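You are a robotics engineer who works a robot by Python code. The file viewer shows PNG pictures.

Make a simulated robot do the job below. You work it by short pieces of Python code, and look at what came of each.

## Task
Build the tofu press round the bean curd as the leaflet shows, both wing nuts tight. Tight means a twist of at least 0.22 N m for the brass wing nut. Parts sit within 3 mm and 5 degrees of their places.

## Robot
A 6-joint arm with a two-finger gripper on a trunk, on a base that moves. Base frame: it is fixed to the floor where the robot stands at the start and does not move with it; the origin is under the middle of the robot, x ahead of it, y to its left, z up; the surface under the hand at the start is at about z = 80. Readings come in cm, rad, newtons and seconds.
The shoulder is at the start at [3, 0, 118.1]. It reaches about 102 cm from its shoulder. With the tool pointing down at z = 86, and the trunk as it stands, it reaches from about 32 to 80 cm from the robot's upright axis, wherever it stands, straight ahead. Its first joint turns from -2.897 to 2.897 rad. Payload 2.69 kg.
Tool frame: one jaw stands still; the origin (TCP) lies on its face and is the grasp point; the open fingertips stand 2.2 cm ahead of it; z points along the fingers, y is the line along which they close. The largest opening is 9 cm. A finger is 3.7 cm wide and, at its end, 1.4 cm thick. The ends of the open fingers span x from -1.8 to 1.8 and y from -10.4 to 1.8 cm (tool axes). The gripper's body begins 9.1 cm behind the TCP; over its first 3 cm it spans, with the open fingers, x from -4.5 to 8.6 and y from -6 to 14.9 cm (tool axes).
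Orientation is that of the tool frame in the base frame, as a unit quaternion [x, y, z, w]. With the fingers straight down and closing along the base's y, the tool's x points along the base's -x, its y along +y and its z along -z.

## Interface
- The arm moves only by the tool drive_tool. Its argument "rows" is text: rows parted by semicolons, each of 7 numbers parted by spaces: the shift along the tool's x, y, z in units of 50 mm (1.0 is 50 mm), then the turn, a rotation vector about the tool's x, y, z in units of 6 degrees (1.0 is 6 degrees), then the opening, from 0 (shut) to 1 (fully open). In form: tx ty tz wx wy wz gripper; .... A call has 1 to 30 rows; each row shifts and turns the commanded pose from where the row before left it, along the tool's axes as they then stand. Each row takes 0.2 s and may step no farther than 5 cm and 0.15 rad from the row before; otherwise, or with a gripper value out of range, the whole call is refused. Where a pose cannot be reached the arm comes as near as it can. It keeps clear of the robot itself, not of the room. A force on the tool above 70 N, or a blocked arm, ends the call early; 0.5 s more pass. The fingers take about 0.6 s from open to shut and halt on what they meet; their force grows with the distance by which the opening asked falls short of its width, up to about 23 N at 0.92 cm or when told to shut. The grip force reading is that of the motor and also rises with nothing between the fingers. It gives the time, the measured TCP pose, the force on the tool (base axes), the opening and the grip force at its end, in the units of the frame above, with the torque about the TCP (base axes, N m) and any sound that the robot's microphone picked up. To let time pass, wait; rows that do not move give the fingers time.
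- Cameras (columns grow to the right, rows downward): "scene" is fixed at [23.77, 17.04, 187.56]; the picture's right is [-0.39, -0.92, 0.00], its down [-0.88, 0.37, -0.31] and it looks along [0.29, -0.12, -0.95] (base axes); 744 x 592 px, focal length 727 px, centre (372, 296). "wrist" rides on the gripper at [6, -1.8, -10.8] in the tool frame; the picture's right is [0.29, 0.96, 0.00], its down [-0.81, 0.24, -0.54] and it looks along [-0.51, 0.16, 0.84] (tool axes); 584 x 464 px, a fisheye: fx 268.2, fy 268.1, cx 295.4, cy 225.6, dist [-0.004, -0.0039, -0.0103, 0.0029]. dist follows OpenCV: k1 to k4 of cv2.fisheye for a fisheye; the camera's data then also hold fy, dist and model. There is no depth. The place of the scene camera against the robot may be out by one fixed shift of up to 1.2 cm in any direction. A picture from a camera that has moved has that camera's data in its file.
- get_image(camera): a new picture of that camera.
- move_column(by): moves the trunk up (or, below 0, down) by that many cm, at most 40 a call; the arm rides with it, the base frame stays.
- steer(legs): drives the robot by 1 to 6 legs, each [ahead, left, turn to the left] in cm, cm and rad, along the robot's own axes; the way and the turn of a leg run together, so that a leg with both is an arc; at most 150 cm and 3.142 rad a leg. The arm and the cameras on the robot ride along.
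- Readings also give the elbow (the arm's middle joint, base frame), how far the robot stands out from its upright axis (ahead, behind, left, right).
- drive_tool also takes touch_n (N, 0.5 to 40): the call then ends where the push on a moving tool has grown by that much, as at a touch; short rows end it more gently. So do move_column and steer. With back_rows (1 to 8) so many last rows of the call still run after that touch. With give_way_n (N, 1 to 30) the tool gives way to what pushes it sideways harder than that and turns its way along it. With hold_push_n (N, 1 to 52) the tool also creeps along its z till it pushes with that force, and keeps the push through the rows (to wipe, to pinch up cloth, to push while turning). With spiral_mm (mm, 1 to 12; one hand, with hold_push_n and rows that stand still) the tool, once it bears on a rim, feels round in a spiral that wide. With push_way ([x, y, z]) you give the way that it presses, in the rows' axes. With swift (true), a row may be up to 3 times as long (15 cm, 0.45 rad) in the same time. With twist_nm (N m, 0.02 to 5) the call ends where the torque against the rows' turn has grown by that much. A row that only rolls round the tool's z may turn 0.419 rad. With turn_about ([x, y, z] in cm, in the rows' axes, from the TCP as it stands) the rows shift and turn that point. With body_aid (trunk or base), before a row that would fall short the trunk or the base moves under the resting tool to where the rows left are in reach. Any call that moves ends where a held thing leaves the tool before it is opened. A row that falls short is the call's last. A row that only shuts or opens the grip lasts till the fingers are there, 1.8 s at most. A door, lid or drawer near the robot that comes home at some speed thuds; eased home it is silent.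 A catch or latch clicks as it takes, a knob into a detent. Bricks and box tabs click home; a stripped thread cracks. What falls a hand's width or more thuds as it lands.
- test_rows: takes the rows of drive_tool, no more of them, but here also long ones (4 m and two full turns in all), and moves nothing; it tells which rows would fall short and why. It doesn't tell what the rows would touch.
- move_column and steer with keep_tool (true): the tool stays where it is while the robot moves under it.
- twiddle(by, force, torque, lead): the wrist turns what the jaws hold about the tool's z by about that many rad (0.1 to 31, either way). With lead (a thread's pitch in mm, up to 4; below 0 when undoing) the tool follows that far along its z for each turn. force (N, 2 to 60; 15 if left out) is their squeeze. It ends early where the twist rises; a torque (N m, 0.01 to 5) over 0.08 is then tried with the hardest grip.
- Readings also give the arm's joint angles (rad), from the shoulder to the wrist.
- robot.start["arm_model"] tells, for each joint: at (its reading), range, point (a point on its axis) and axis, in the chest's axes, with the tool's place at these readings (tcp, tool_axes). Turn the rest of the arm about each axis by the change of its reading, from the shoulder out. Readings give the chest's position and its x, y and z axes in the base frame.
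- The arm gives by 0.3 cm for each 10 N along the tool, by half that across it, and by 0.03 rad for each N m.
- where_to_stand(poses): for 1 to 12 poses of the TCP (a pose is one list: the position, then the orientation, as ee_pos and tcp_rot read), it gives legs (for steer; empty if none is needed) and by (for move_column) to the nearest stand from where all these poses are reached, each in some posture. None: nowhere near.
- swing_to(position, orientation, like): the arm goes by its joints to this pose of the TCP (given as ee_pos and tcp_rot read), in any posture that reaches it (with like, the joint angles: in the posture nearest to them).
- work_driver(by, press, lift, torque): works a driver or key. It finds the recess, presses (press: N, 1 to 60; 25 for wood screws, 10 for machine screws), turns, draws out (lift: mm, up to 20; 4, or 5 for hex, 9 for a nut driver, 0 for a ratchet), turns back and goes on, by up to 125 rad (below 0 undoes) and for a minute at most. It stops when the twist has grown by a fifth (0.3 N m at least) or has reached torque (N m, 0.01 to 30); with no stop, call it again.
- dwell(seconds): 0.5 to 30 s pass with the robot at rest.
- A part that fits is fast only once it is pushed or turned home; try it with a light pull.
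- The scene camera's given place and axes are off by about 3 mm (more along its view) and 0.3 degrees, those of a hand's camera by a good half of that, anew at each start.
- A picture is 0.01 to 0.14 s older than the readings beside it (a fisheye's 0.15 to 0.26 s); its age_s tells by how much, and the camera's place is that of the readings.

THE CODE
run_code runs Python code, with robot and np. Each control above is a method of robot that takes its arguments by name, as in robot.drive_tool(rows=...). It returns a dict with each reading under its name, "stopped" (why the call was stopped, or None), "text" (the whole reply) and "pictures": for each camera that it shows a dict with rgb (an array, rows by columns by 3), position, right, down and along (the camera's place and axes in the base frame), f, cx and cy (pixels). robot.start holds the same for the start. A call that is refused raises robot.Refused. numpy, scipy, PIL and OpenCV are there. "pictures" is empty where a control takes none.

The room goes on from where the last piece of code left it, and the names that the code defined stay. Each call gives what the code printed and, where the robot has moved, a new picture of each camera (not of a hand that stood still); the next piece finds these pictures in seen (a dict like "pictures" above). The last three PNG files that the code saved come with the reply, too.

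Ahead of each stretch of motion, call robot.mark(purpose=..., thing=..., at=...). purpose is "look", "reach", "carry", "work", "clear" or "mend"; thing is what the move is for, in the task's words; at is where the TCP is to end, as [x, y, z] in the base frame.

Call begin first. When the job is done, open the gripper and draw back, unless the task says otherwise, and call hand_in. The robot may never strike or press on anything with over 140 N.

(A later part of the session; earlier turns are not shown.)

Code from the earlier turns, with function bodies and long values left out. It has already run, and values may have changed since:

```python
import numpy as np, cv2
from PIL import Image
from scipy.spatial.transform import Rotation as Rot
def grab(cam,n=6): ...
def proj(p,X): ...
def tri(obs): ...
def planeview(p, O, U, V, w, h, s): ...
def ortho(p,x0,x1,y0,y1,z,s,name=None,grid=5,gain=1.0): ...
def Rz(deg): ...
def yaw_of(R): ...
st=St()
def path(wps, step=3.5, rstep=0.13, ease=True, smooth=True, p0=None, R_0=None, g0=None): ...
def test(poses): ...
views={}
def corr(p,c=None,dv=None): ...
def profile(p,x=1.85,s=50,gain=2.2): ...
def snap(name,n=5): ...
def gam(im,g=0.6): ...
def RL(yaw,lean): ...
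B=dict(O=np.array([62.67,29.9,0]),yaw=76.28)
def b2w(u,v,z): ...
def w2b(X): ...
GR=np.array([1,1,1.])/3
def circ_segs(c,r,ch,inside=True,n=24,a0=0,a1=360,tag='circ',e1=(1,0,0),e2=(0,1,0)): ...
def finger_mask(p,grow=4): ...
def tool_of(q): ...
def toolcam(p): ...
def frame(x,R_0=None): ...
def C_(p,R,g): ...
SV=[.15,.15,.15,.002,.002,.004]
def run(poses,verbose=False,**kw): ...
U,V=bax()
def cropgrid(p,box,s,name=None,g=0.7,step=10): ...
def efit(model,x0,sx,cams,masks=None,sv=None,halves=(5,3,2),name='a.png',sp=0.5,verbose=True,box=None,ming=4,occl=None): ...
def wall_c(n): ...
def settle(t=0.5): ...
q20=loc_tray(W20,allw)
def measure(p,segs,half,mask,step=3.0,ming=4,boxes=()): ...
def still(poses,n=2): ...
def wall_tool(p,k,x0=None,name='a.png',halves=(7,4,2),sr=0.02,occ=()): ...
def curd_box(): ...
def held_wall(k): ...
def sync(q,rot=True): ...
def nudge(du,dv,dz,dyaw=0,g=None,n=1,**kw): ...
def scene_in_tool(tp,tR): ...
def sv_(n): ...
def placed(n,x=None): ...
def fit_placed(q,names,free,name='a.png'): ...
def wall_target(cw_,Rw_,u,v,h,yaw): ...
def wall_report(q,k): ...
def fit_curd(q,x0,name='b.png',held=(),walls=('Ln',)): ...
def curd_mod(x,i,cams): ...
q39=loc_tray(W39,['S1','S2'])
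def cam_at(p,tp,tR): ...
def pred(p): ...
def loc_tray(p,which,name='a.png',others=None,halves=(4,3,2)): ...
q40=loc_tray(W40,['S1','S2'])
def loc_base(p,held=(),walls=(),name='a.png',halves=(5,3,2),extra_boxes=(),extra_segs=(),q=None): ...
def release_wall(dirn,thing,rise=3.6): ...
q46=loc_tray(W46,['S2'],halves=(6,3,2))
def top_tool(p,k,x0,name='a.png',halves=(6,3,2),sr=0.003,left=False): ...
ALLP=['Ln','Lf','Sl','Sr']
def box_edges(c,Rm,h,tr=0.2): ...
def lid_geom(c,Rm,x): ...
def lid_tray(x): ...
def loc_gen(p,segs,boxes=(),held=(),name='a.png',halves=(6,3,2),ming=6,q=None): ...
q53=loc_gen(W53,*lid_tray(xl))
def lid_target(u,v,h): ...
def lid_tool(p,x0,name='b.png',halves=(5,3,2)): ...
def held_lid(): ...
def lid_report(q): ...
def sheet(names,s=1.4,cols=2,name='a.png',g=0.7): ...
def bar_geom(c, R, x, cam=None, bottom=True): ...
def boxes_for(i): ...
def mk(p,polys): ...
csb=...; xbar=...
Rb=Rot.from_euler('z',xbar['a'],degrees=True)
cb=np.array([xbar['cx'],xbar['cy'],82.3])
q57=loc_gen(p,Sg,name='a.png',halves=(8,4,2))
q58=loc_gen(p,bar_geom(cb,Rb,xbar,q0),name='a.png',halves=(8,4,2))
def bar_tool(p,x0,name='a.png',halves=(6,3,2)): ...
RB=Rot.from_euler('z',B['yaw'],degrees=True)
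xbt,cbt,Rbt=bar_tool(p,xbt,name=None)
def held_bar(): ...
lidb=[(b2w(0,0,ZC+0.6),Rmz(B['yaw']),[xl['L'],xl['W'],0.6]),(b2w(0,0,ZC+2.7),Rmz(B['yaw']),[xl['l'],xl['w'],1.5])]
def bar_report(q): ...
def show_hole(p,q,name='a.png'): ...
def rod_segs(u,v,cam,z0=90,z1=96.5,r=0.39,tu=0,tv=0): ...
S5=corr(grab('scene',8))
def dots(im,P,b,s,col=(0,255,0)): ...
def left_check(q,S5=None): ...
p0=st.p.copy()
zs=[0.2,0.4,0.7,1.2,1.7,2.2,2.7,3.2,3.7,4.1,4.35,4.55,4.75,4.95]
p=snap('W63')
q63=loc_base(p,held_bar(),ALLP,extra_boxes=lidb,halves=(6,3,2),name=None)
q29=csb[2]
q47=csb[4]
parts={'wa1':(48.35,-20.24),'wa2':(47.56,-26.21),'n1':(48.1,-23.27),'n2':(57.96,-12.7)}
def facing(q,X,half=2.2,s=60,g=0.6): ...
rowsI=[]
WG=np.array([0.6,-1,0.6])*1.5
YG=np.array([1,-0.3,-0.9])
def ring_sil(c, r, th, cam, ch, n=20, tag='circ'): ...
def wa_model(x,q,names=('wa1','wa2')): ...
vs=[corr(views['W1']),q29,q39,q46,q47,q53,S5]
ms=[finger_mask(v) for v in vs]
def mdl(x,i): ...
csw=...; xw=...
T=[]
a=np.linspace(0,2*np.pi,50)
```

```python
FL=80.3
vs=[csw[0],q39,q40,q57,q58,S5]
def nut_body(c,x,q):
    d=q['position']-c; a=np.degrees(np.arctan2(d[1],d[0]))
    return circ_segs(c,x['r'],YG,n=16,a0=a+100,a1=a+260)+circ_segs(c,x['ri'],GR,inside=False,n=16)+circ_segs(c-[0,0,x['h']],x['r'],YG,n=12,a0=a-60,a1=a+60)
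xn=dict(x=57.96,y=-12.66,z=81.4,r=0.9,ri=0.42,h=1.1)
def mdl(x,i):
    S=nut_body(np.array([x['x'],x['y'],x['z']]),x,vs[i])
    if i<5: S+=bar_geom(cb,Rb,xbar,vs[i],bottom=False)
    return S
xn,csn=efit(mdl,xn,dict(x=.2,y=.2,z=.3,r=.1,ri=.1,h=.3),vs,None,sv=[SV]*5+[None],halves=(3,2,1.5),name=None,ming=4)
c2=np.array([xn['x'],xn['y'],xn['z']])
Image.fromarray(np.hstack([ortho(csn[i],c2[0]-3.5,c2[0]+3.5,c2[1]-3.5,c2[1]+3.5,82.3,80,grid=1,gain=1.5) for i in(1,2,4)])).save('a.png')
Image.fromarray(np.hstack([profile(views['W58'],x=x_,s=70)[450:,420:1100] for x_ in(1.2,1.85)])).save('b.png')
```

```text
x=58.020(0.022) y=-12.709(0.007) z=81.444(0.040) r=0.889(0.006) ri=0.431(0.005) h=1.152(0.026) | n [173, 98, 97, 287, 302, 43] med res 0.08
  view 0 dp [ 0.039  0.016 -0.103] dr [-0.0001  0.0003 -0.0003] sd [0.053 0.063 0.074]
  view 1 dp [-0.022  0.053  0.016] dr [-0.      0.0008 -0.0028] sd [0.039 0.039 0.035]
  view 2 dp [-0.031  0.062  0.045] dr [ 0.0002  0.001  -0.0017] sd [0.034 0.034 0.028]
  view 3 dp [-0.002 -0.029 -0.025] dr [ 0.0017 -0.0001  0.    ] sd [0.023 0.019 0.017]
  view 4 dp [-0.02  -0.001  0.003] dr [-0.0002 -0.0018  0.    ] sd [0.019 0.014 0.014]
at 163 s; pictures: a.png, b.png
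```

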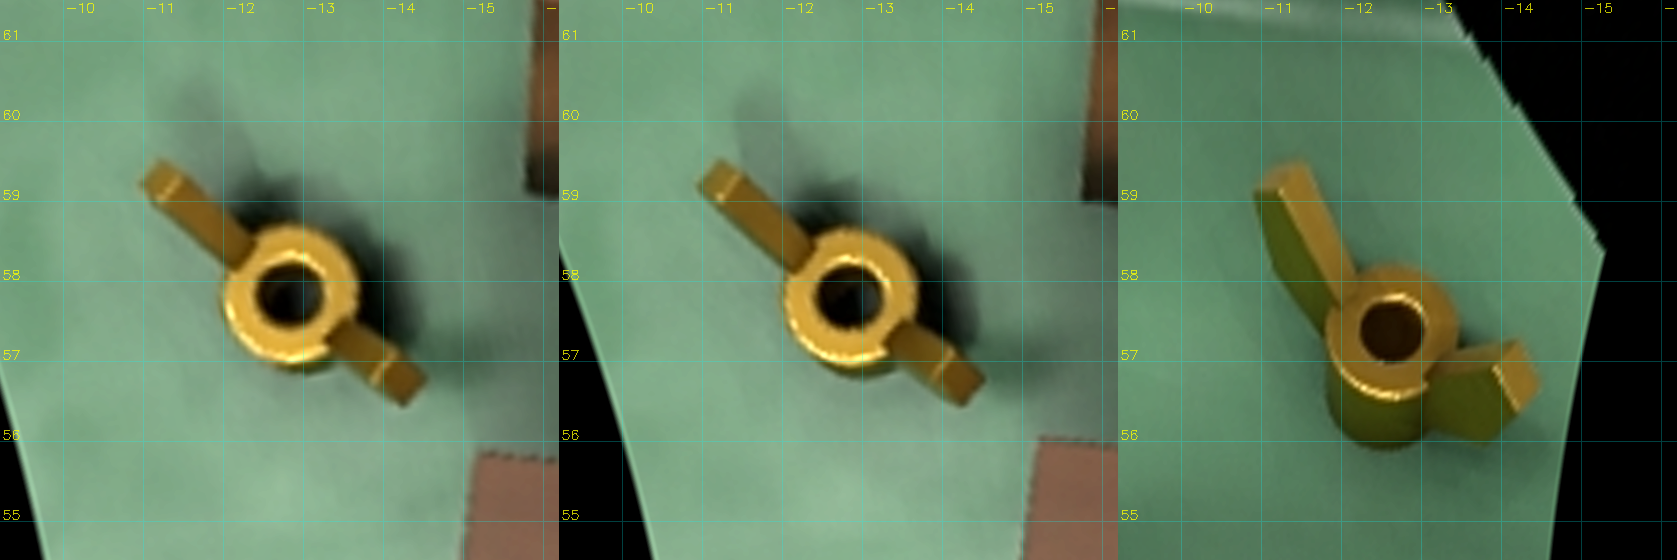

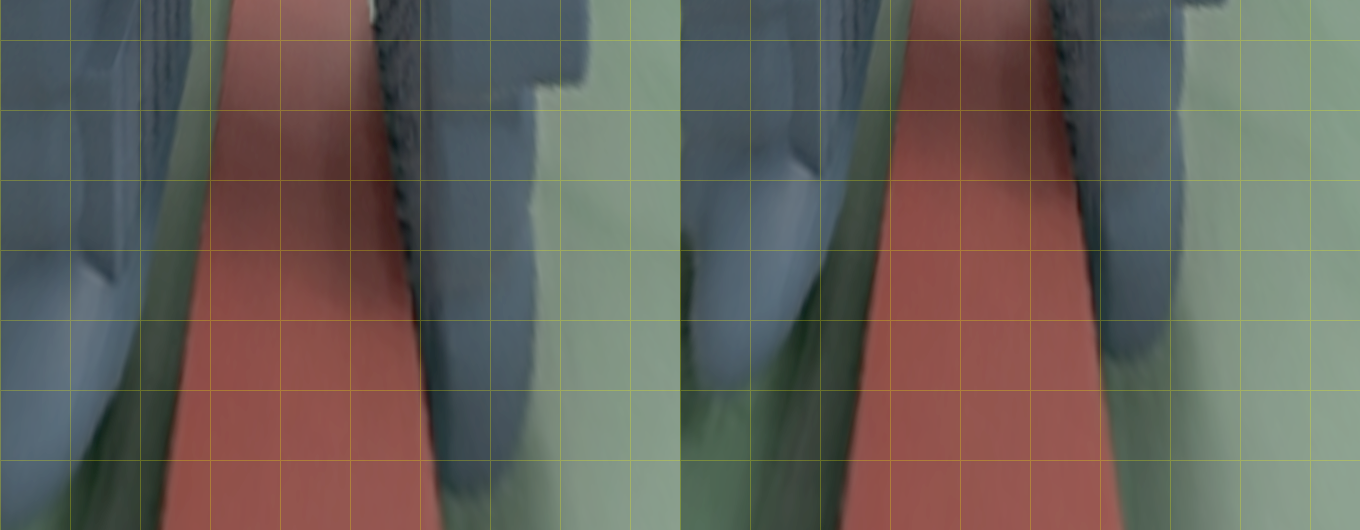

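```python
def nut_vertex_pick(q,px,py,z=82.3,off=0): return np.array([c2[0]+3.5-py/80,c2[1]+3.5-(px-off)/80,z])
def tri_o(obs): 
    return tri([(q,*proj(q,X)) for q,X in obs])
for nm,a_,b_ in [('farwing tip L',(697,184),(1254,187)),('farwing top L',(718,203),(1280,195)),('farwing top R',(740,177),(1310,170)),('near top L',(932,378),(1496,366)),('near top R',(953,350),(1520,342)),('near tip L',(962,405),(1519,411)),('near tip R',(984,379),(1540,383))]:
    X,e=tri_o([(csn[2],nut_vertex_pick(0,*a_,off=559)),(csn[4],nut_vertex_pick(0,*b_,off=1118))]); print(nm,(X-[c2[0],c2[1],FL]).round(2),e)
aw=np.radians(49.5); wdir=np.array([np.cos(aw),np.sin(aw),0]); nrm=np.array([-wdir[1],wdir[0],0])
ims=[]
for q in (csn[4],csn[3]):
    s_=np.sign((q['position']-c2)@nrm); O=np.r_[c2[:2],FL]+s_*0.22*nrm
    im=gam(planeview(q,O-3*wdir+[0,0,2.8],wdir,[0,0,-1],6,3.2,140),0.6).copy()
    for k in np.arange(0,6,.5): cv2.line(im,(int(k*140),0),(int(k*140),448),(255,255,0),1); cv2.putText(im,'%.1f'%(k-3),(int(k*140)+2,12),0,.45,(255,255,0),1)
    for k in np.arange(0,2.8,.5): cv2.line(im,(0,int((2.8-k)*140)),(840,int((2.8-k)*140)),(255,255,0),1); cv2.putText(im,'%.1f'%k,(2,int((2.8-k)*140)-2),0,.45,(255,255,0),1)
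    ims.append(im)
Image.fromarray(np.hstack(ims)).save('a.png')
Image.fromarray(np.hstack([ortho(q,44.5,51.5,-28,-18.5,82.2,60,grid=1,gain=1.3) for q in(csw[0],csw[4],S5)])).save('b.png')
```

```text
farwing tip L [1.23 1.8  1.93] [array([ 0.1, -0.1]), array([ 0. , -0.1])]
farwing top L [0.91 1.47 2.17] [array([-0.,  0.]), array([-0.,  0.])]
farwing top R [1.19 1.14 2.23] [array([-0.4,  0.6]), array([-0.4,  0.9])]
near top L [-1.27 -1.18  2.26] [array([ 0.1, -0.1]), array([ 0.1, -0.1])]
near top R [-0.93 -1.46  2.22] [array([-0.2,  0.2]), array([-0.3,  0.4])]
near tip L [-1.55 -1.54  1.87] [array([-0.1,  0.1]), array([-0.1,  0.1])]
near tip R [-1.22 -1.8   1.9 ] [array([ 0., -0.]), array([ 0.1, -0.1])]
at 163 s; pictures: a.png, b.png
```

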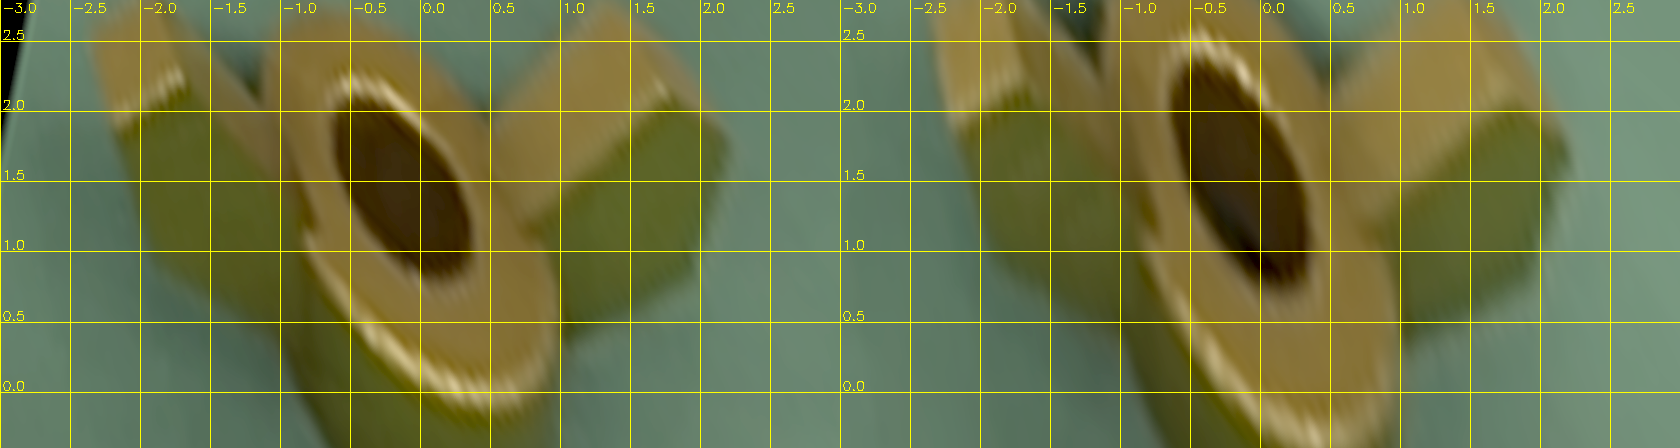

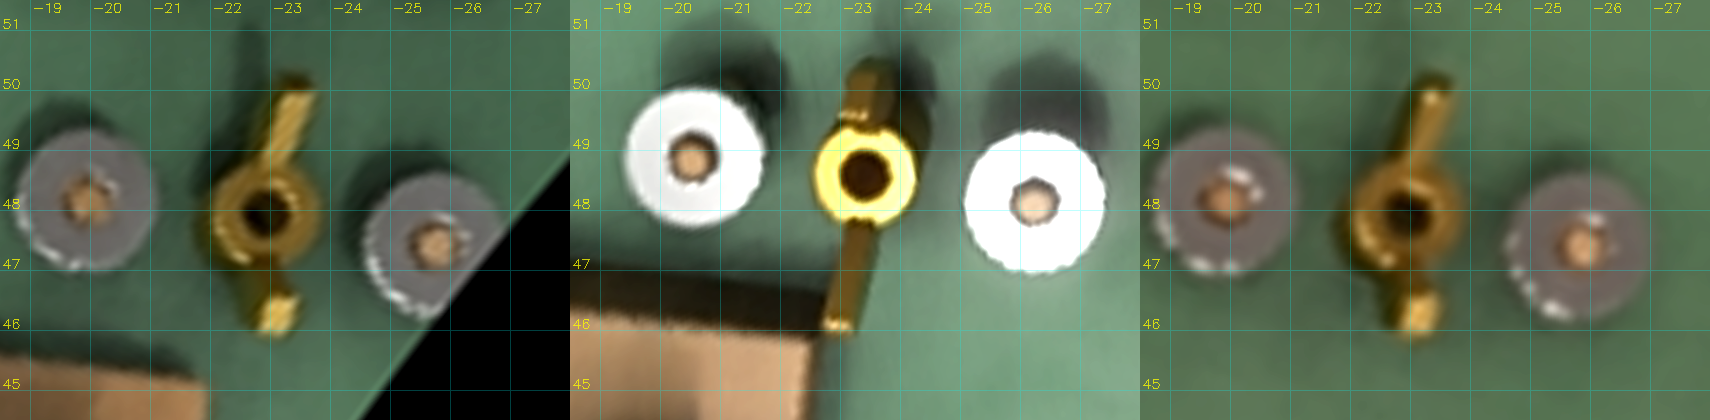

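```python
for k,q in [('W39',csn[1]),('W40',csn[2]),('W47',csw[4]),('W53',csw[5]),('W58',q58)]:
    tp,tR=tool_of(q); cp,cR=views[k]['cmd']; print(k,(tp-cp).round(2),(tR*cR.inv()).as_rotvec(degrees=True).round(2))
WA={'wa1':np.array([xw['wa1x'],xw['wa1y'],81.4]),'wa2':np.array([xw['wa2x'],xw['wa2y'],81.4])}
LEAN=8; YW=-96
def fing_low(p,R,w):
    # lowest points of the fixed tip (corner radius 0.35) and the roll
    a=min((p+R.apply([0,y,1.85]))[2]-0.35 for y in(0.27,1.0)); b=(p+R.apply([0,-w-1.1,0.7]))[2]-1.0; return round(a,2),round(b,2)
RW=RL(YW,LEAN); print(RW.apply([0,0,1]))
def wa_pose(c,R,gap=0.0,zt=1.0):
    return c-R.apply([0,-0.08-1.2-gap,zt])
for zt in(0.9,0.95,1.0,1.05):
    pw=wa_pose(WA['wa1'],RW,0,zt); print(zt,pw.round(2),fing_low(pw,RW,2.4),fing_low(pw,RW,3.1))
```

```text
W39 [ 0.31 -0.02 -0.27] [ 0.39 -0.06 -0.22]
W40 [ 0.36  0.08 -0.28] [ 0.29 -0.03 -0.17]
W47 [-0.07 -0.08 -0.33] [ 0.47 -0.2   0.18]
W53 [-0.02 -0.12 -0.61] [ 0.65 -0.26  0.17]
W58 [ 0.2  -0.07  0.14] [ 0.77 -0.04  0.25]
[ 0.1384107  -0.01454755 -0.99026807]
0.9 [ 49.48 -20.3   82.47] (np.float64(80.32), np.float64(80.29)) (np.float64(80.32), np.float64(80.19))
0.95 [ 49.47 -20.3   82.52] (np.float64(80.37), np.float64(80.34)) (np.float64(80.37), np.float64(80.24))
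1.0 [ 49.47 -20.3   82.57] (np.float64(80.42), np.float64(80.39)) (np.float64(80.42), np.float64(80.29))
1.05 [ 49.46 -20.3   82.62] (np.float64(80.47), np.float64(80.44)) (np.float64(80.47), np.float64(80.34))
at 163 s; pictures: none, as the robot has not moved
```

```python
LEAN=7; RW=RL(YW,LEAN)
tp,tR=sync(q63,rot=False); Rt=st.R
robot.mark(purpose='clear',thing='red bar',at=[float(a) for a in (tp-0.2*V+[0,0,2.8])])
ps=[(st.p.copy(),st.R,0.41)]+path([C_(tp-0.2*V+[0,0,0.7],Rt,0.41),C_(tp-0.25*V+[0,0,2.9],Rt,0.41)],step=2.0,g0=0.41)
r=run(ps)
pw=wa_pose(WA['wa1'],RW,0.25,1.05)
robot.mark(purpose='reach',thing='washer',at=[float(a) for a in pw])
st.d=np.array([0.25,0.0,-0.25]); Rc=Rot.from_rotvec([-0.006,0,0])*RW
ps=path([C_([51.5,26,97.6],Rz(52),0.41),C_([49,6,95],Rz(-25),0.38),C_(pw+[0,3,7],Rot.from_euler('z',8,degrees=True)*Rc,0.35),C_(pw+[0,0.2,2.4],Rc,0.35)],rstep=0.14)
print(len(ps)); test(ps[:30])
r=run(still(ps)); p=snap('W64')
```

```text
t 164.0 pos [60.07 27.56 97.56] yaw 76.67 lean [0.0069 0.0106] err [-0.26 -0.29 -0.05] F [-0.5, -0.8, 0.5] T [-0.03, 0.03, -0.02] w 3.73 ff 0.0 stop None
    joints allow a turn about the tool's z of [3.84, -2.094]
24
every row is in reach
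t 170.1 pos [ 49.48 -20.17  85.05] yaw -95.85 lean [ 0.1237 -0.012 ] err [ 0.   -0.05 -0.23] F [-0.6, 0.0, 0.2] T [0.0, -0.04, 0.02] w 3.14 ff 0.0 stop None
    mean force [0.31, -0.05, -0.18]
    joints allow a turn about the tool's z of [1.92, -4.014]
W64 cam-tcp [ 49.62 -19.83  85.03] yaw -95.80 lean [ 0.1247 -0.0097] -cmd [ 0.14  0.29 -0.25] -ee [ 0.14  0.34 -0.02]
at 170 s; pictures: scene, wrist
```

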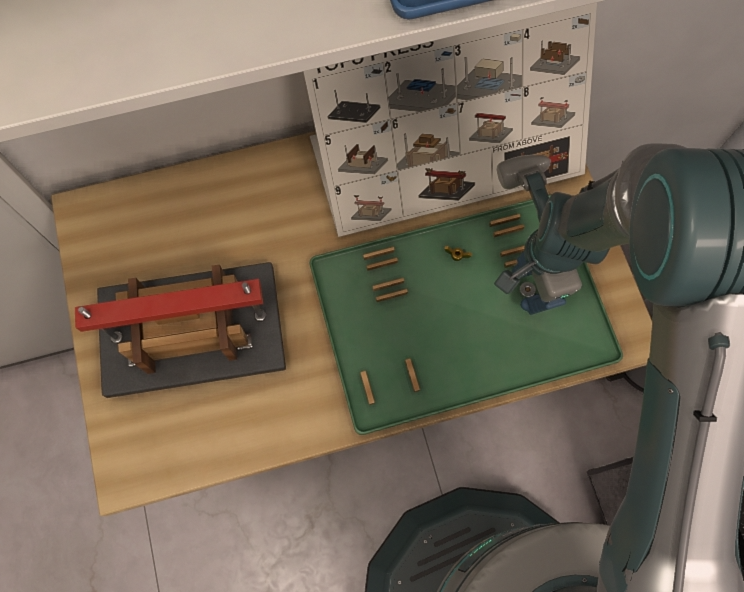

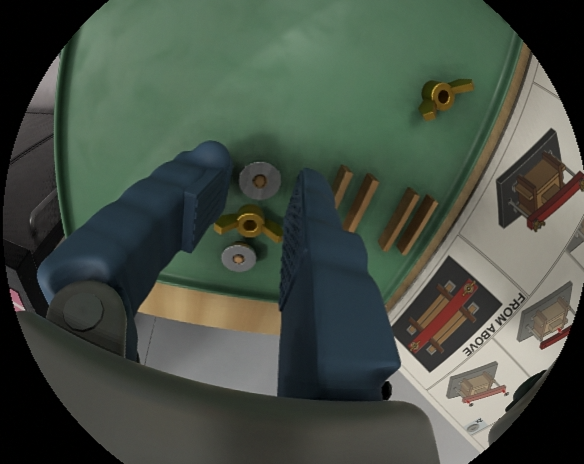

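```python
S6=corr(grab('scene',8))
N2=np.array([xn['x'],xn['y'],xn['z']]); N1=np.array([48.1,-23.22,xn['z']])
def wa_segs(c,q): return ring_sil(c,1.204,0.02,q,WG)+circ_segs(c+[0,0,0.04],0.328,np.array([1,0,-1.]),n=12)
def tray_segs(q,wa=('wa1','wa2'),n2=True):
    S=[]
    for n in wa: S+=wa_segs(WA[n],q)
    if n2: S+=nut_body(N2,xn,q)
    return S
q0=pred(p); q64=loc_gen(p,tray_segs(q0),name='a.png',halves=(7,4,2,1.5),ming=4)
def rel(q,c):
    tp,tR=tool_of(q); print('in tool',tR.inv().apply(c-tp).round(2),'axis',tR.apply([0,0,1]).round(3),'low',fing_low(tp,tR,st.last['grip_width'])); return tp,tR
tp,tR=rel(q64,WA['wa1']); print('to go',(wa_pose(WA['wa1'],tR,0.2,1.05)-tp).round(2))
```

```text
| n [145] med res 0.14
  view 0 dp [ 0.125  0.068 -0.169] dr [-0.0026  0.0018  0.0019] sd [0.029 0.024 0.018]
tool [ 49.85 -20.08  84.87] yaw -95.67 -cmd [ 0.37  0.05 -0.41]
in tool [-0.25 -1.9   3.26] axis [ 0.123 -0.012 -0.992] low (np.float64(82.72), np.float64(82.65))
to go [-0.17 -0.23 -2.25]
at 170 s; pictures: a.png
```

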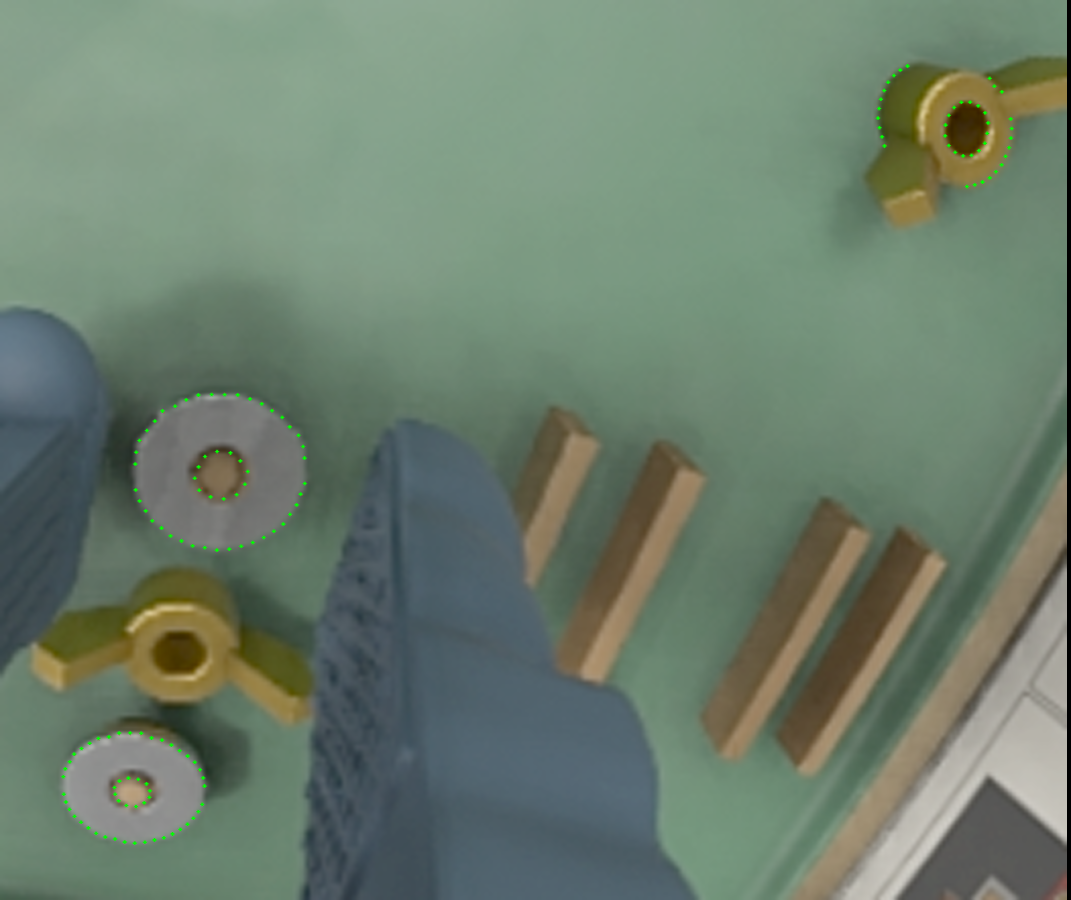

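```python
sync(q64,rot=False); dlt=wa_pose(WA['wa1'],tR,0.2,1.05)-tp; p0=st.p.copy()
ps=[(p0+[dlt[0],dlt[1],dlt[2]*f],st.R,0.35) for f in(0.25,0.55,0.8,0.93,1.0)]
r=run(ps,touch_n=3.5); settle(); p=snap('W65')
q0=pred(p); q65=loc_gen(p,tray_segs(q0),name='a.png',halves=(6,3,2,1.5),ming=4)
tp,tR=rel(q65,WA['wa1']); print('to go',(wa_pose(WA['wa1'],tR,0.0,1.05)-tp).round(2))
```

```text
t 171.5 pos [ 49.39 -20.46  82.66] yaw -95.85 lean [ 0.1224 -0.0105] err [ 0.08 -0.1  -0.37] F [0.2, 0.7, 0.3] T [0.02, -0.01, 0.04] w 3.14 ff 0.1 stop None
    joints allow a turn about the tool's z of [2.094, -4.014]
t 172.0 pos [ 49.38 -20.47  82.66] yaw -95.85 lean [ 0.1224 -0.0105] err [ 0.07 -0.11 -0.37] F [-0.2, 1.1, 1.3] T [0.01, 0.06, -0.07] w 3.14 ff 0.1 stop None
    mean force [0.14, 1.02, 0.84]
W65 cam-tcp [ 49.48 -20.4   82.76] yaw -95.78 lean [ 0.1254 -0.0099] -cmd [ 0.17 -0.04 -0.28] -ee [0.1  0.07 0.1 ]
 | n [138] med res 0.17
  view 0 dp [ 0.093  0.108 -0.063] dr [-0.0035  0.0029  0.0016] sd [0.025 0.019 0.016]
tool [ 49.75 -20.24  82.58] yaw -95.66 -cmd [ 0.44  0.12 -0.45]
in tool [-0.08 -1.54  0.99] axis [ 0.123 -0.013 -0.992] low (np.float64(80.42), np.float64(80.36))
to go [-0.27 -0.05  0.02]
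at 172 s; pictures: scene, wrist, a.png
```

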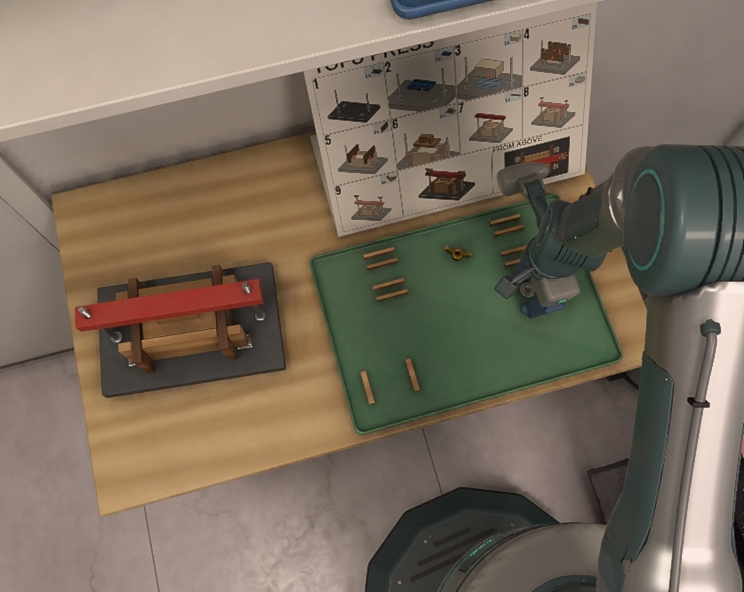

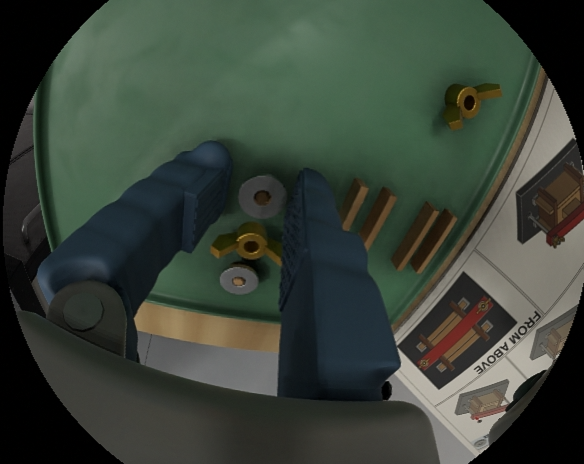

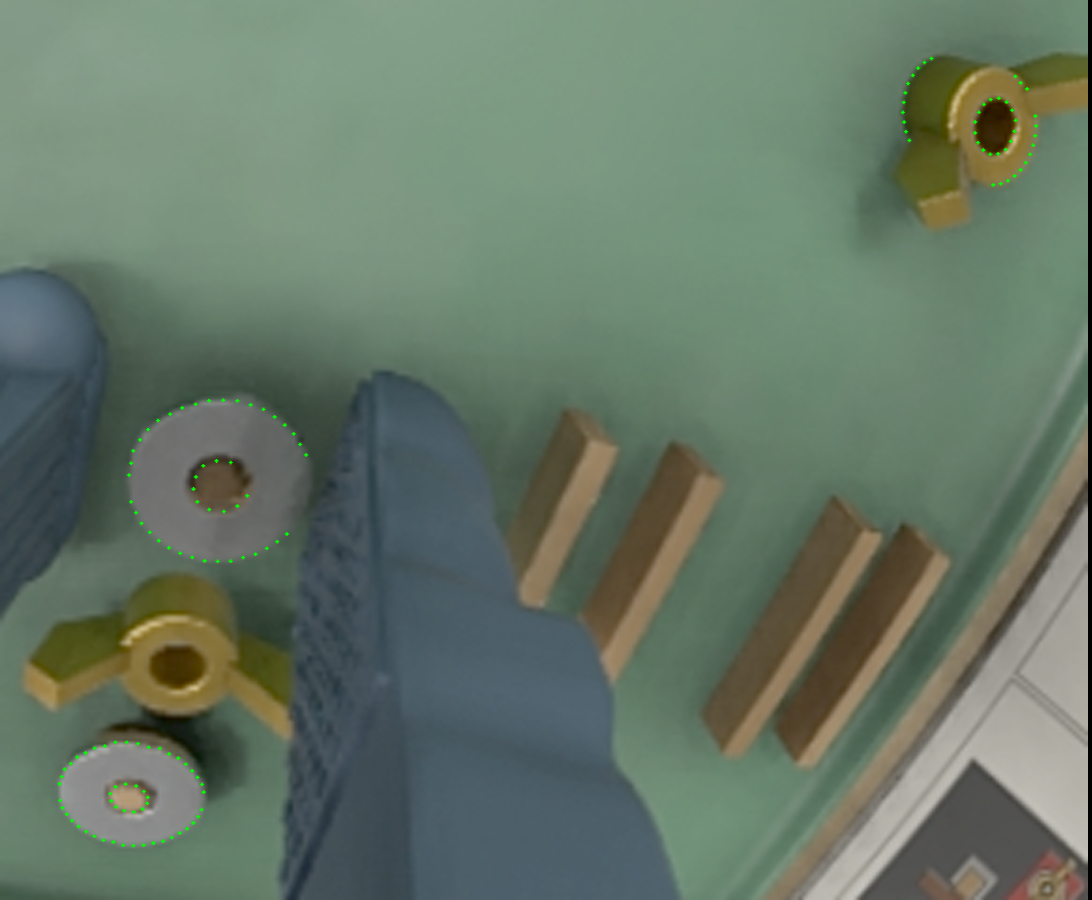

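```python
sync(q65,rot=False); p1=st.p+[-0.21,0.0,0.04]
r=run([(p1,st.R,0.35),(p1,st.R,0.29),(p1,st.R,0.14),(p1,st.R,0.14)])
robot.mark(purpose='carry',thing='washer',at=[float(a) for a in b2w(10.8,1.2,96.5)])
r=run(still([(p1+[0,0,z],st.R,0.14) for z in(0.25,0.7,1.6,3.0)],3)); p=snap('W66')
cropgrid(p,(215,150,315,250),9,'a.png',step=1000,g=0.55);
```

```text
t 173.2 pos [ 49.17 -20.42  82.75] yaw -95.94 lean [ 0.1211 -0.0091] err [ 0.07 -0.06 -0.32] F [-0.6, 0.0, -0.9] T [-0.01, 0.0, 0.01] w 2.29 ff 22.6 stop None
    mean force [-0.44, -0.21, 0.16]
    joints allow a turn about the tool's z of [2.094, -4.014]
t 174.7 pos [ 49.21 -20.47  85.92] yaw -95.94 lean [ 0.1211 -0.0091] err [ 0.11 -0.11 -0.15] F [0.1, 0.4, -0.4] T [0.0, -0.01, 0.01] w 2.29 ff 23.1 stop None
    mean force [-0.17, -0.04, 0.1]
    joints allow a turn about the tool's z of [1.92, -4.014]
W66 cam-tcp [ 49.19 -20.44  85.79] yaw -95.92 lean [ 0.1193 -0.0096] -cmd [ 0.09 -0.08 -0.28] -ee [-0.02  0.03 -0.13]
at 175 s; pictures: scene, wrist, a.png
```

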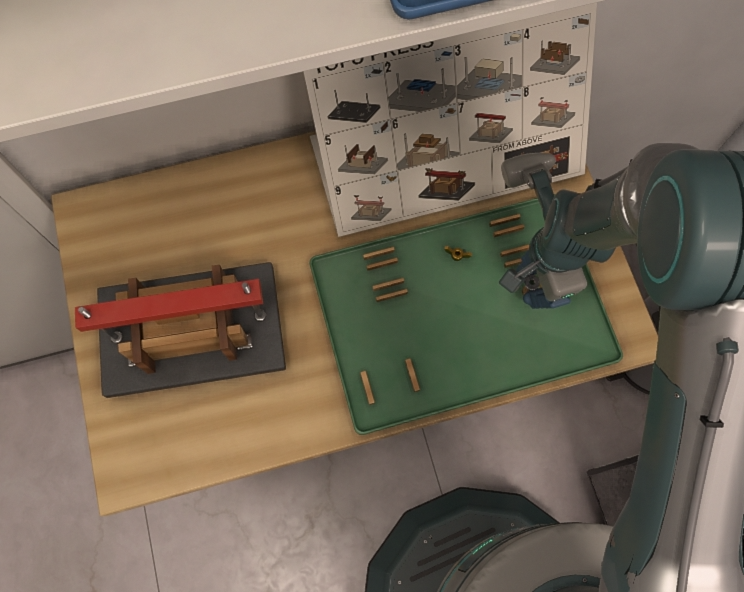

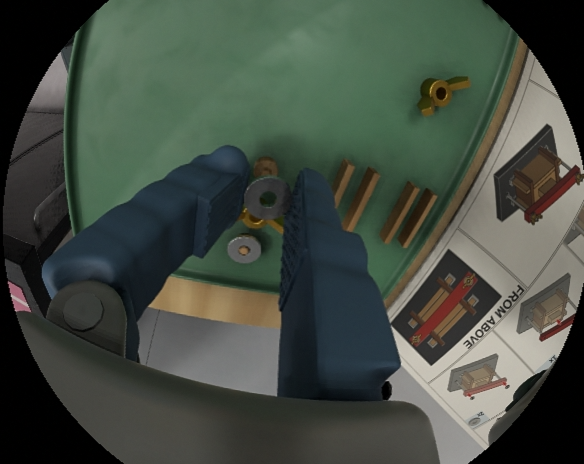

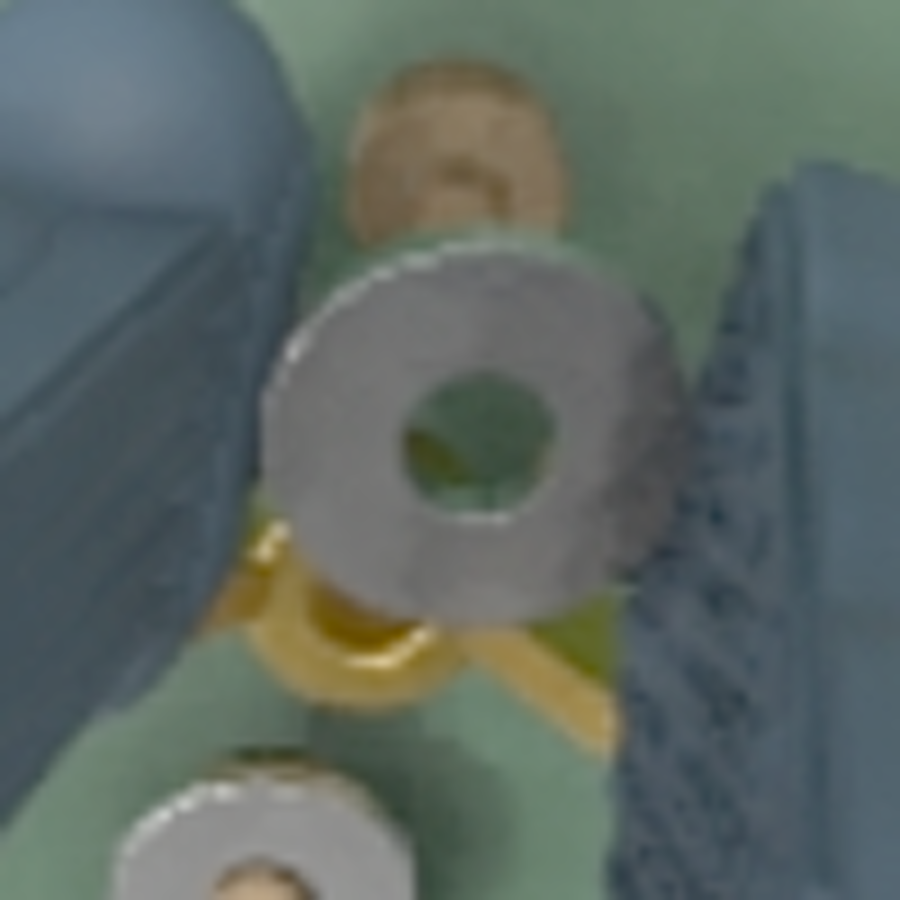

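```python
def wa_tool(p,x0,name='a.png',halves=(3,2,1.5),ch=WG,free=True):
    t=toolcam(p); R_0=RW.inv()*Rot.from_euler('z',YW,degrees=True)
    def m(x,i):
        c,R=frame(x,R_0); e1,e2=R.apply([1,0,0]),R.apply([0,1,0])
        return circ_segs(c,1.204,ch,n=48,e1=e1,e2=e2,tag='circ' if ch is WG else 'any')+circ_segs(c,x['ri'],ch,inside=False,n=24,e1=e1,e2=e2,tag='circ' if ch is WG else 'any')
    sx=dict(cx=.15,cy=.1,cz=.06,rx=.04,ry=.04,ri=.03)
    x,_=efit(m,x0,sx,[t],[np.zeros((464,584),bool)],halves=halves,name=name,ming=4)
    c,R=frame(x,R_0); print('normal in tool',R.apply([0,0,1]).round(3)); return x,c,R
xwt,cwt,Rwt=wa_tool(p,dict(cx=-0.08,cy=-1.28,cz=1.03,rx=0,ry=0,rz=0,ri=0.43))
```

```text
cx=-0.089(0.025) cy=-1.261(0.005) cz=1.021(0.048) rx=0.022(0.018) ry=-0.014(0.015) ri=0.431(0.006) | n [63] med res 0.14
normal in tool [ 0.014  0.143 -0.99 ]
at 175 s; pictures: a.png
```

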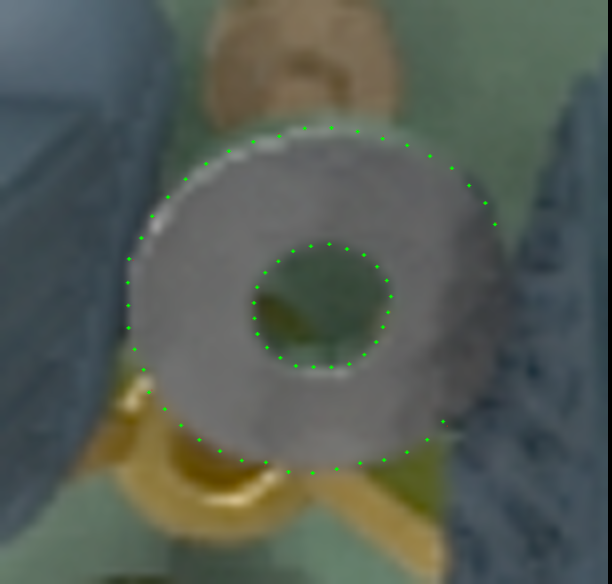

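```python
for k in ['32','33','34','38']:
    tp,tR=tool_of(globals()['q'+k]); cp,cR=views['W'+k]['cmd']; print(k,(tp-cp).round(2),(tR*cR.inv()).as_rotvec(degrees=True).round(2),round(yaw_of(cR)))
YP=B['yaw']-180; RP=RL(YP,LEAN+0.4); st.d=np.array([0.0,0.0,-0.05])
pt=b2w(10.8-0.9,-0.15,98.5)-RP.apply(cwt); print(pt)
Rc=Rot.from_rotvec([-0.006,0,0])*RP
ps=path([C_([49.5,-15,92],RL(-97,LEAN),st.g),C_([53,8,99.6],RL(-100,LEAN),st.g),C_(pt-9*U-3*V+[0,0,0.4],Rc,st.g),C_(pt-2.5*U-0.3*V+[0,0,0.3],Rc,st.g),C_(pt,Rc,st.g)],step=3.3)
print(len(ps)); test(ps)
r=run(still(ps,3)); p=snap('W67')
```

```text
32 [0.17 0.23 0.23] [ 0.52 -0.12 -0.21] -104
33 [0.25 0.09 0.09] [ 0.01 -0.51  0.13] -104
34 [0.32 0.12 0.12] [ 0.01 -0.36  0.12] -104
38 [ 0.16  0.12 -0.2 ] [ 0.27 -0.1  -0.09] -104
[65.99925394 39.32695648 99.67462656]
22
every row is in reach
t 180.6 pos [65.87 39.1  99.99] yaw -103.61 lean [ 0.1248 -0.0263] err [-0.13 -0.23  0.27] F [0.4, 0.1, -0.9] T [0.01, 0.0, 0.01] w 2.29 ff 23.1 stop None
    mean force [0.23, 0.31, -0.23]
    joints allow a turn about the tool's z of [0.524, -5.411]
W67 cam-tcp [65.97 39.27 99.86] yaw -103.68 lean [ 0.1243 -0.0279] -cmd [-0.03 -0.06  0.14] -ee [ 0.1   0.17 -0.13]
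at 181 s; pictures: scene, wrist
```

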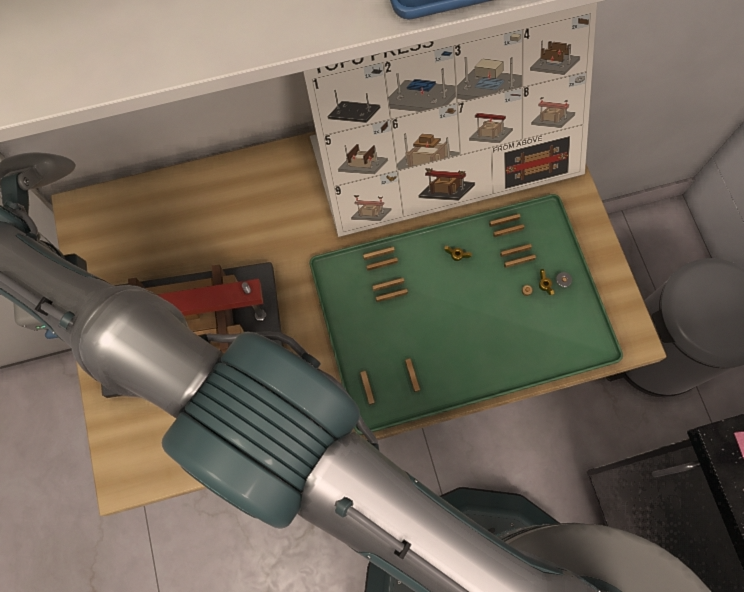

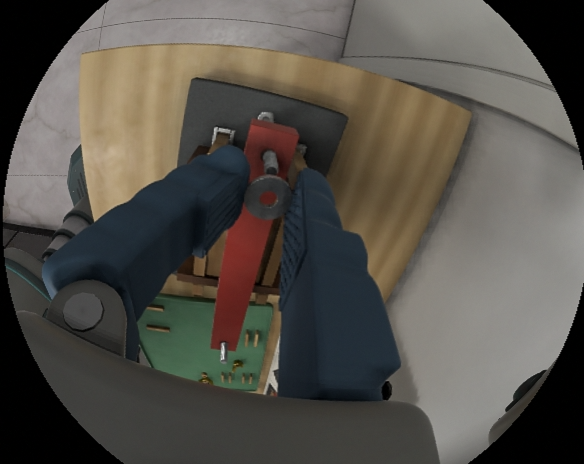

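```python
def barP(x): return b2w(x['u'],x['v'],x['z']),RB*Rot.from_euler('zy',[x['a'],x['t']],degrees=True)
def bar_segs(x,q): return [s_ for s_ in bar_geom(*barP(x),xbar,q) if s_[4]!='circ']
xB=dict(u=0,v=0,z=94.37,a=0,t=0)
xB,_=efit(lambda x,i:bar_segs(x,S6),xB,dict(u=.1,v=.1,a=.4,t=.3),[S6],halves=(3,2),name=None)
def barbox(): c,R=barP(xB); return (c-[0,0,1],R.as_matrix(),[12.5,1.5,1.0])
def held_wa(): return [(cwt,Rwt,[1.1,1.1,0.05])]
def rod_top(e,x,r=0.3): return circ_segs(b2w(e*10.8+x['u'],x['v'],x.get('z',96.85)),r,GR,n=20,tag='any')
q0=pred(p); q67=loc_base(p,held_wa(),ALLP,extra_boxes=lidb+[barbox()],extra_segs=bar_segs(xB,q0),halves=(7,4,2),name='a.png')
def show_rod(p,q,e,c_t,R_t,ri=0.43,name='b.png',b=(235,135,305,230),s=11,uv=(0,0)):
    im=cv2.resize(gam(p['rgb'][b[1]:b[3],b[0]:b[2]],0.55),None,fx=s,fy=s,interpolation=cv2.INTER_CUBIC); a=np.linspace(0,2*np.pi,30); raw=im.copy()
    for r_,z in((0.3,96.85),(0.4,96.75),(0.4,94.37)): dots(im,proj(q,b2w(e*10.8+uv[0],uv[1],z)+r_*np.c_[np.cos(a),np.sin(a),0*a]),b,s)
    dots(im,proj(toolcam(p),c_t+R_t.apply(ri*np.c_[np.cos(a),np.sin(a),0*a])),b,s,(255,255,0))
    Image.fromarray(np.hstack([raw,im])).save(name)
    tp,tR=tool_of(q); print('held centre',(w2b(tp+tR.apply(c_t))-[e*10.8,0,0]).round(3),'normal',(RB.inv()*tR*R_t).apply([0,0,1]).round(3))
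show_rod(p,q67,1,cwt,Rwt)
```

```text
u=0.047(0.022) v=-0.020(0.006) a=0.083(0.096) t=0.241(0.240) | n [196] med res 0.13
 | n [327] med res 0.28
  view 0 dp [ 0.28  -0.039 -0.125] dr [-0.0029  0.0067 -0.0004] sd [0.023 0.036 0.028]
tool [66.21 39.26 99.56] in base [ 9.97  1.19 99.56] yaw -103.67 -cmd [ 0.21 -0.07 -0.17]
held centre [-9.2500e-01  6.0000e-02  9.8392e+01] normal [ 0.016 -0.022  1.   ]
at 181 s; pictures: a.png, b.png
```

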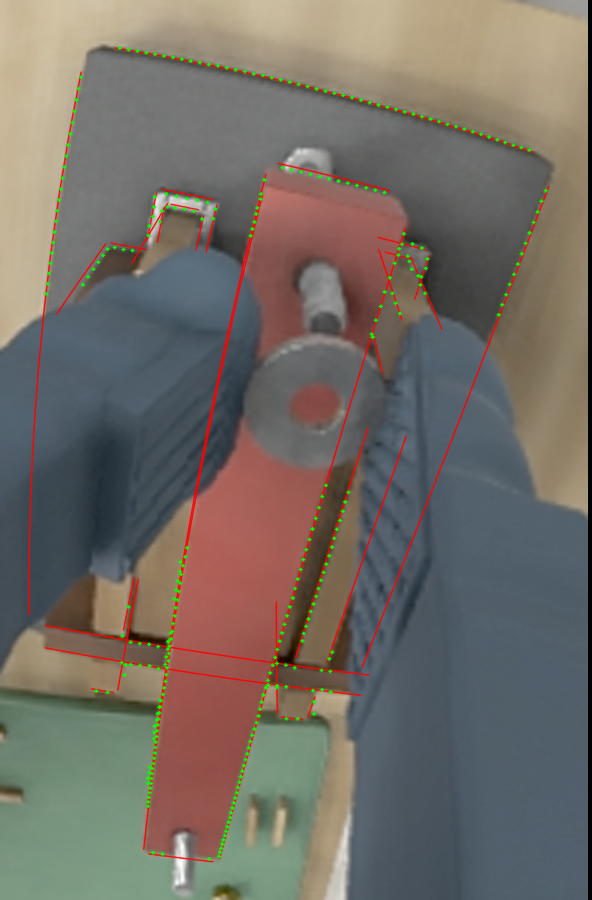

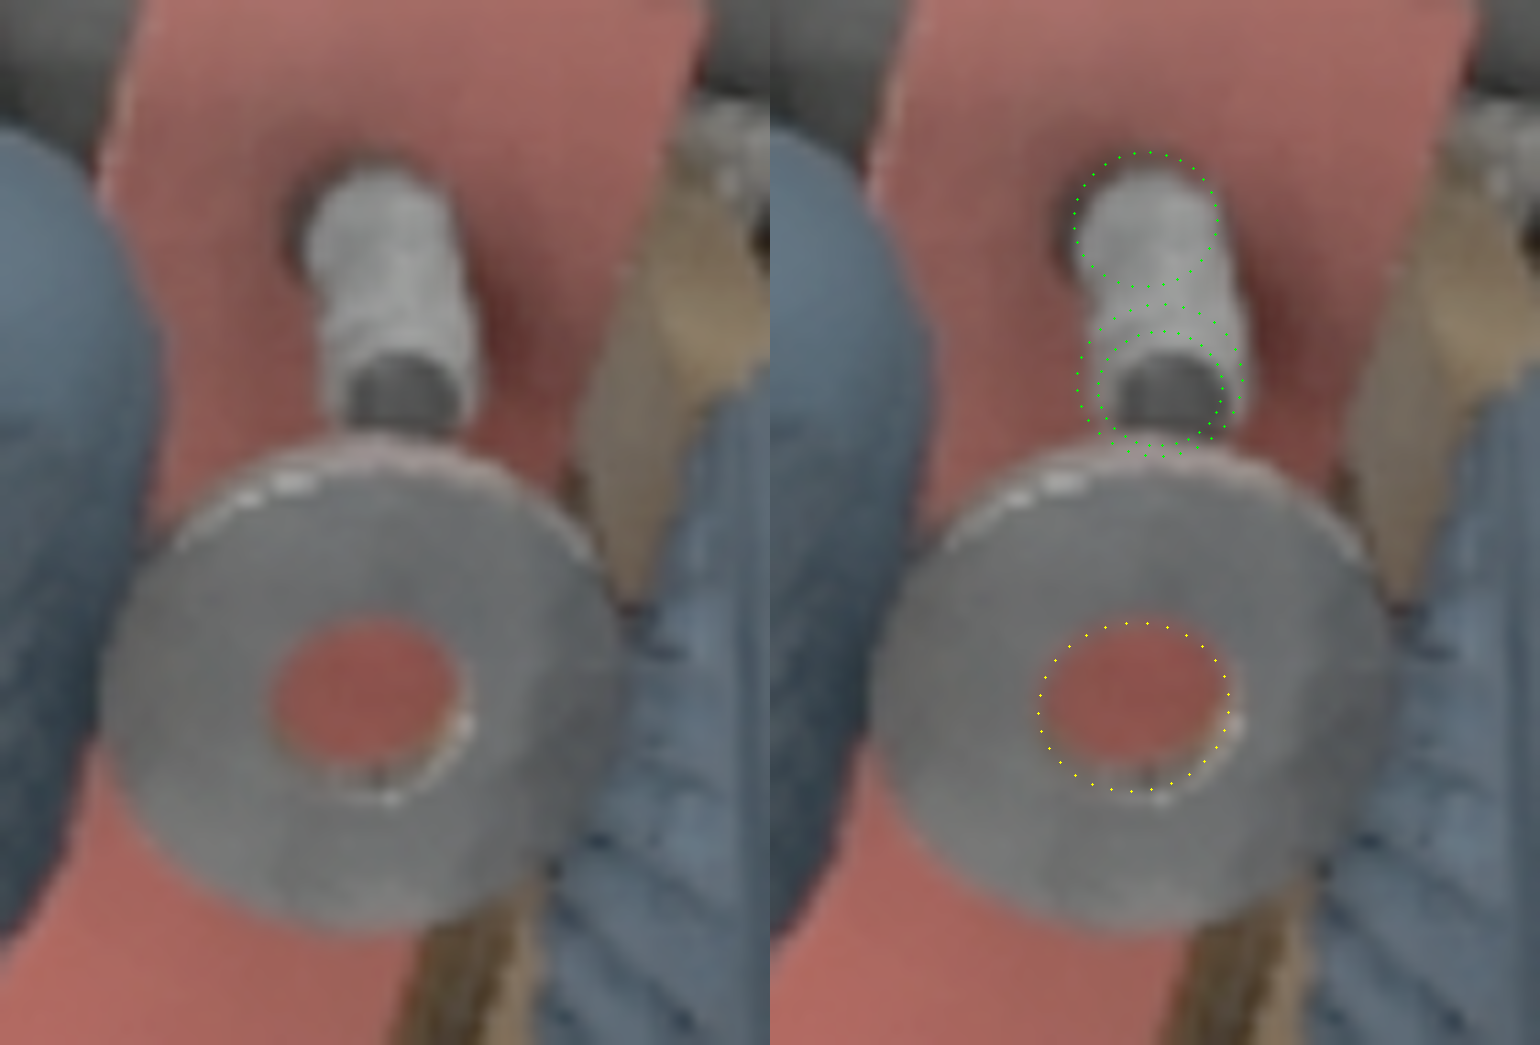

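```python
sync(q67,rot=False)
p0=st.p.copy(); ps=[(p0+0.5*U+[0,0,-0.4],st.R,st.g),(p0+0.83*U+[0,0,-0.8],st.R,st.g),(p0+0.83*U+[0,0,-1.05],st.R,st.g)]
r=run(still(ps,3)); p=snap('W68')
q0=pred(p); q68=loc_base(p,held_wa(),ALLP,extra_boxes=lidb+[barbox()],extra_segs=bar_segs(xB,q0),halves=(6,3,2),name=None)
show_rod(p,q68,1,cwt,Rwt,ri=0.45,uv=(-0.07,0.06),b=(238,160,298,230),s=13)
```

```text
t 181.9 pos [66.1  39.94 98.72] yaw -103.74 lean [ 0.1293 -0.0355] err [-0.1  -0.19  0.05] F [-0.4, 0.2, 0.4] T [0.04, -0.01, -0.02] w 2.29 ff 23.0 stop None
    mean force [-0.28, -0.09, -0.38]
    joints allow a turn about the tool's z of [0.524, -5.411]
W68 cam-tcp [66.09 40.11 98.74] yaw -103.61 lean [ 0.1281 -0.0336] -cmd [-0.11 -0.03  0.06] -ee [-0.01  0.17  0.02]
 | n [295] med res 0.27
  view 0 dp [-0.02  -0.196  0.038] dr [ 0.0021  0.0044 -0.0008] sd [0.026 0.036 0.03 ]
tool [66.33 39.89 98.52] in base [10.61  1.16 98.52] yaw -103.67 -cmd [ 0.14 -0.25 -0.15]
held centre [-2.8100e-01  3.9000e-02  9.7352e+01] normal [ 0.016 -0.016  1.   ]
at 182 s; pictures: scene, wrist, b.png
```

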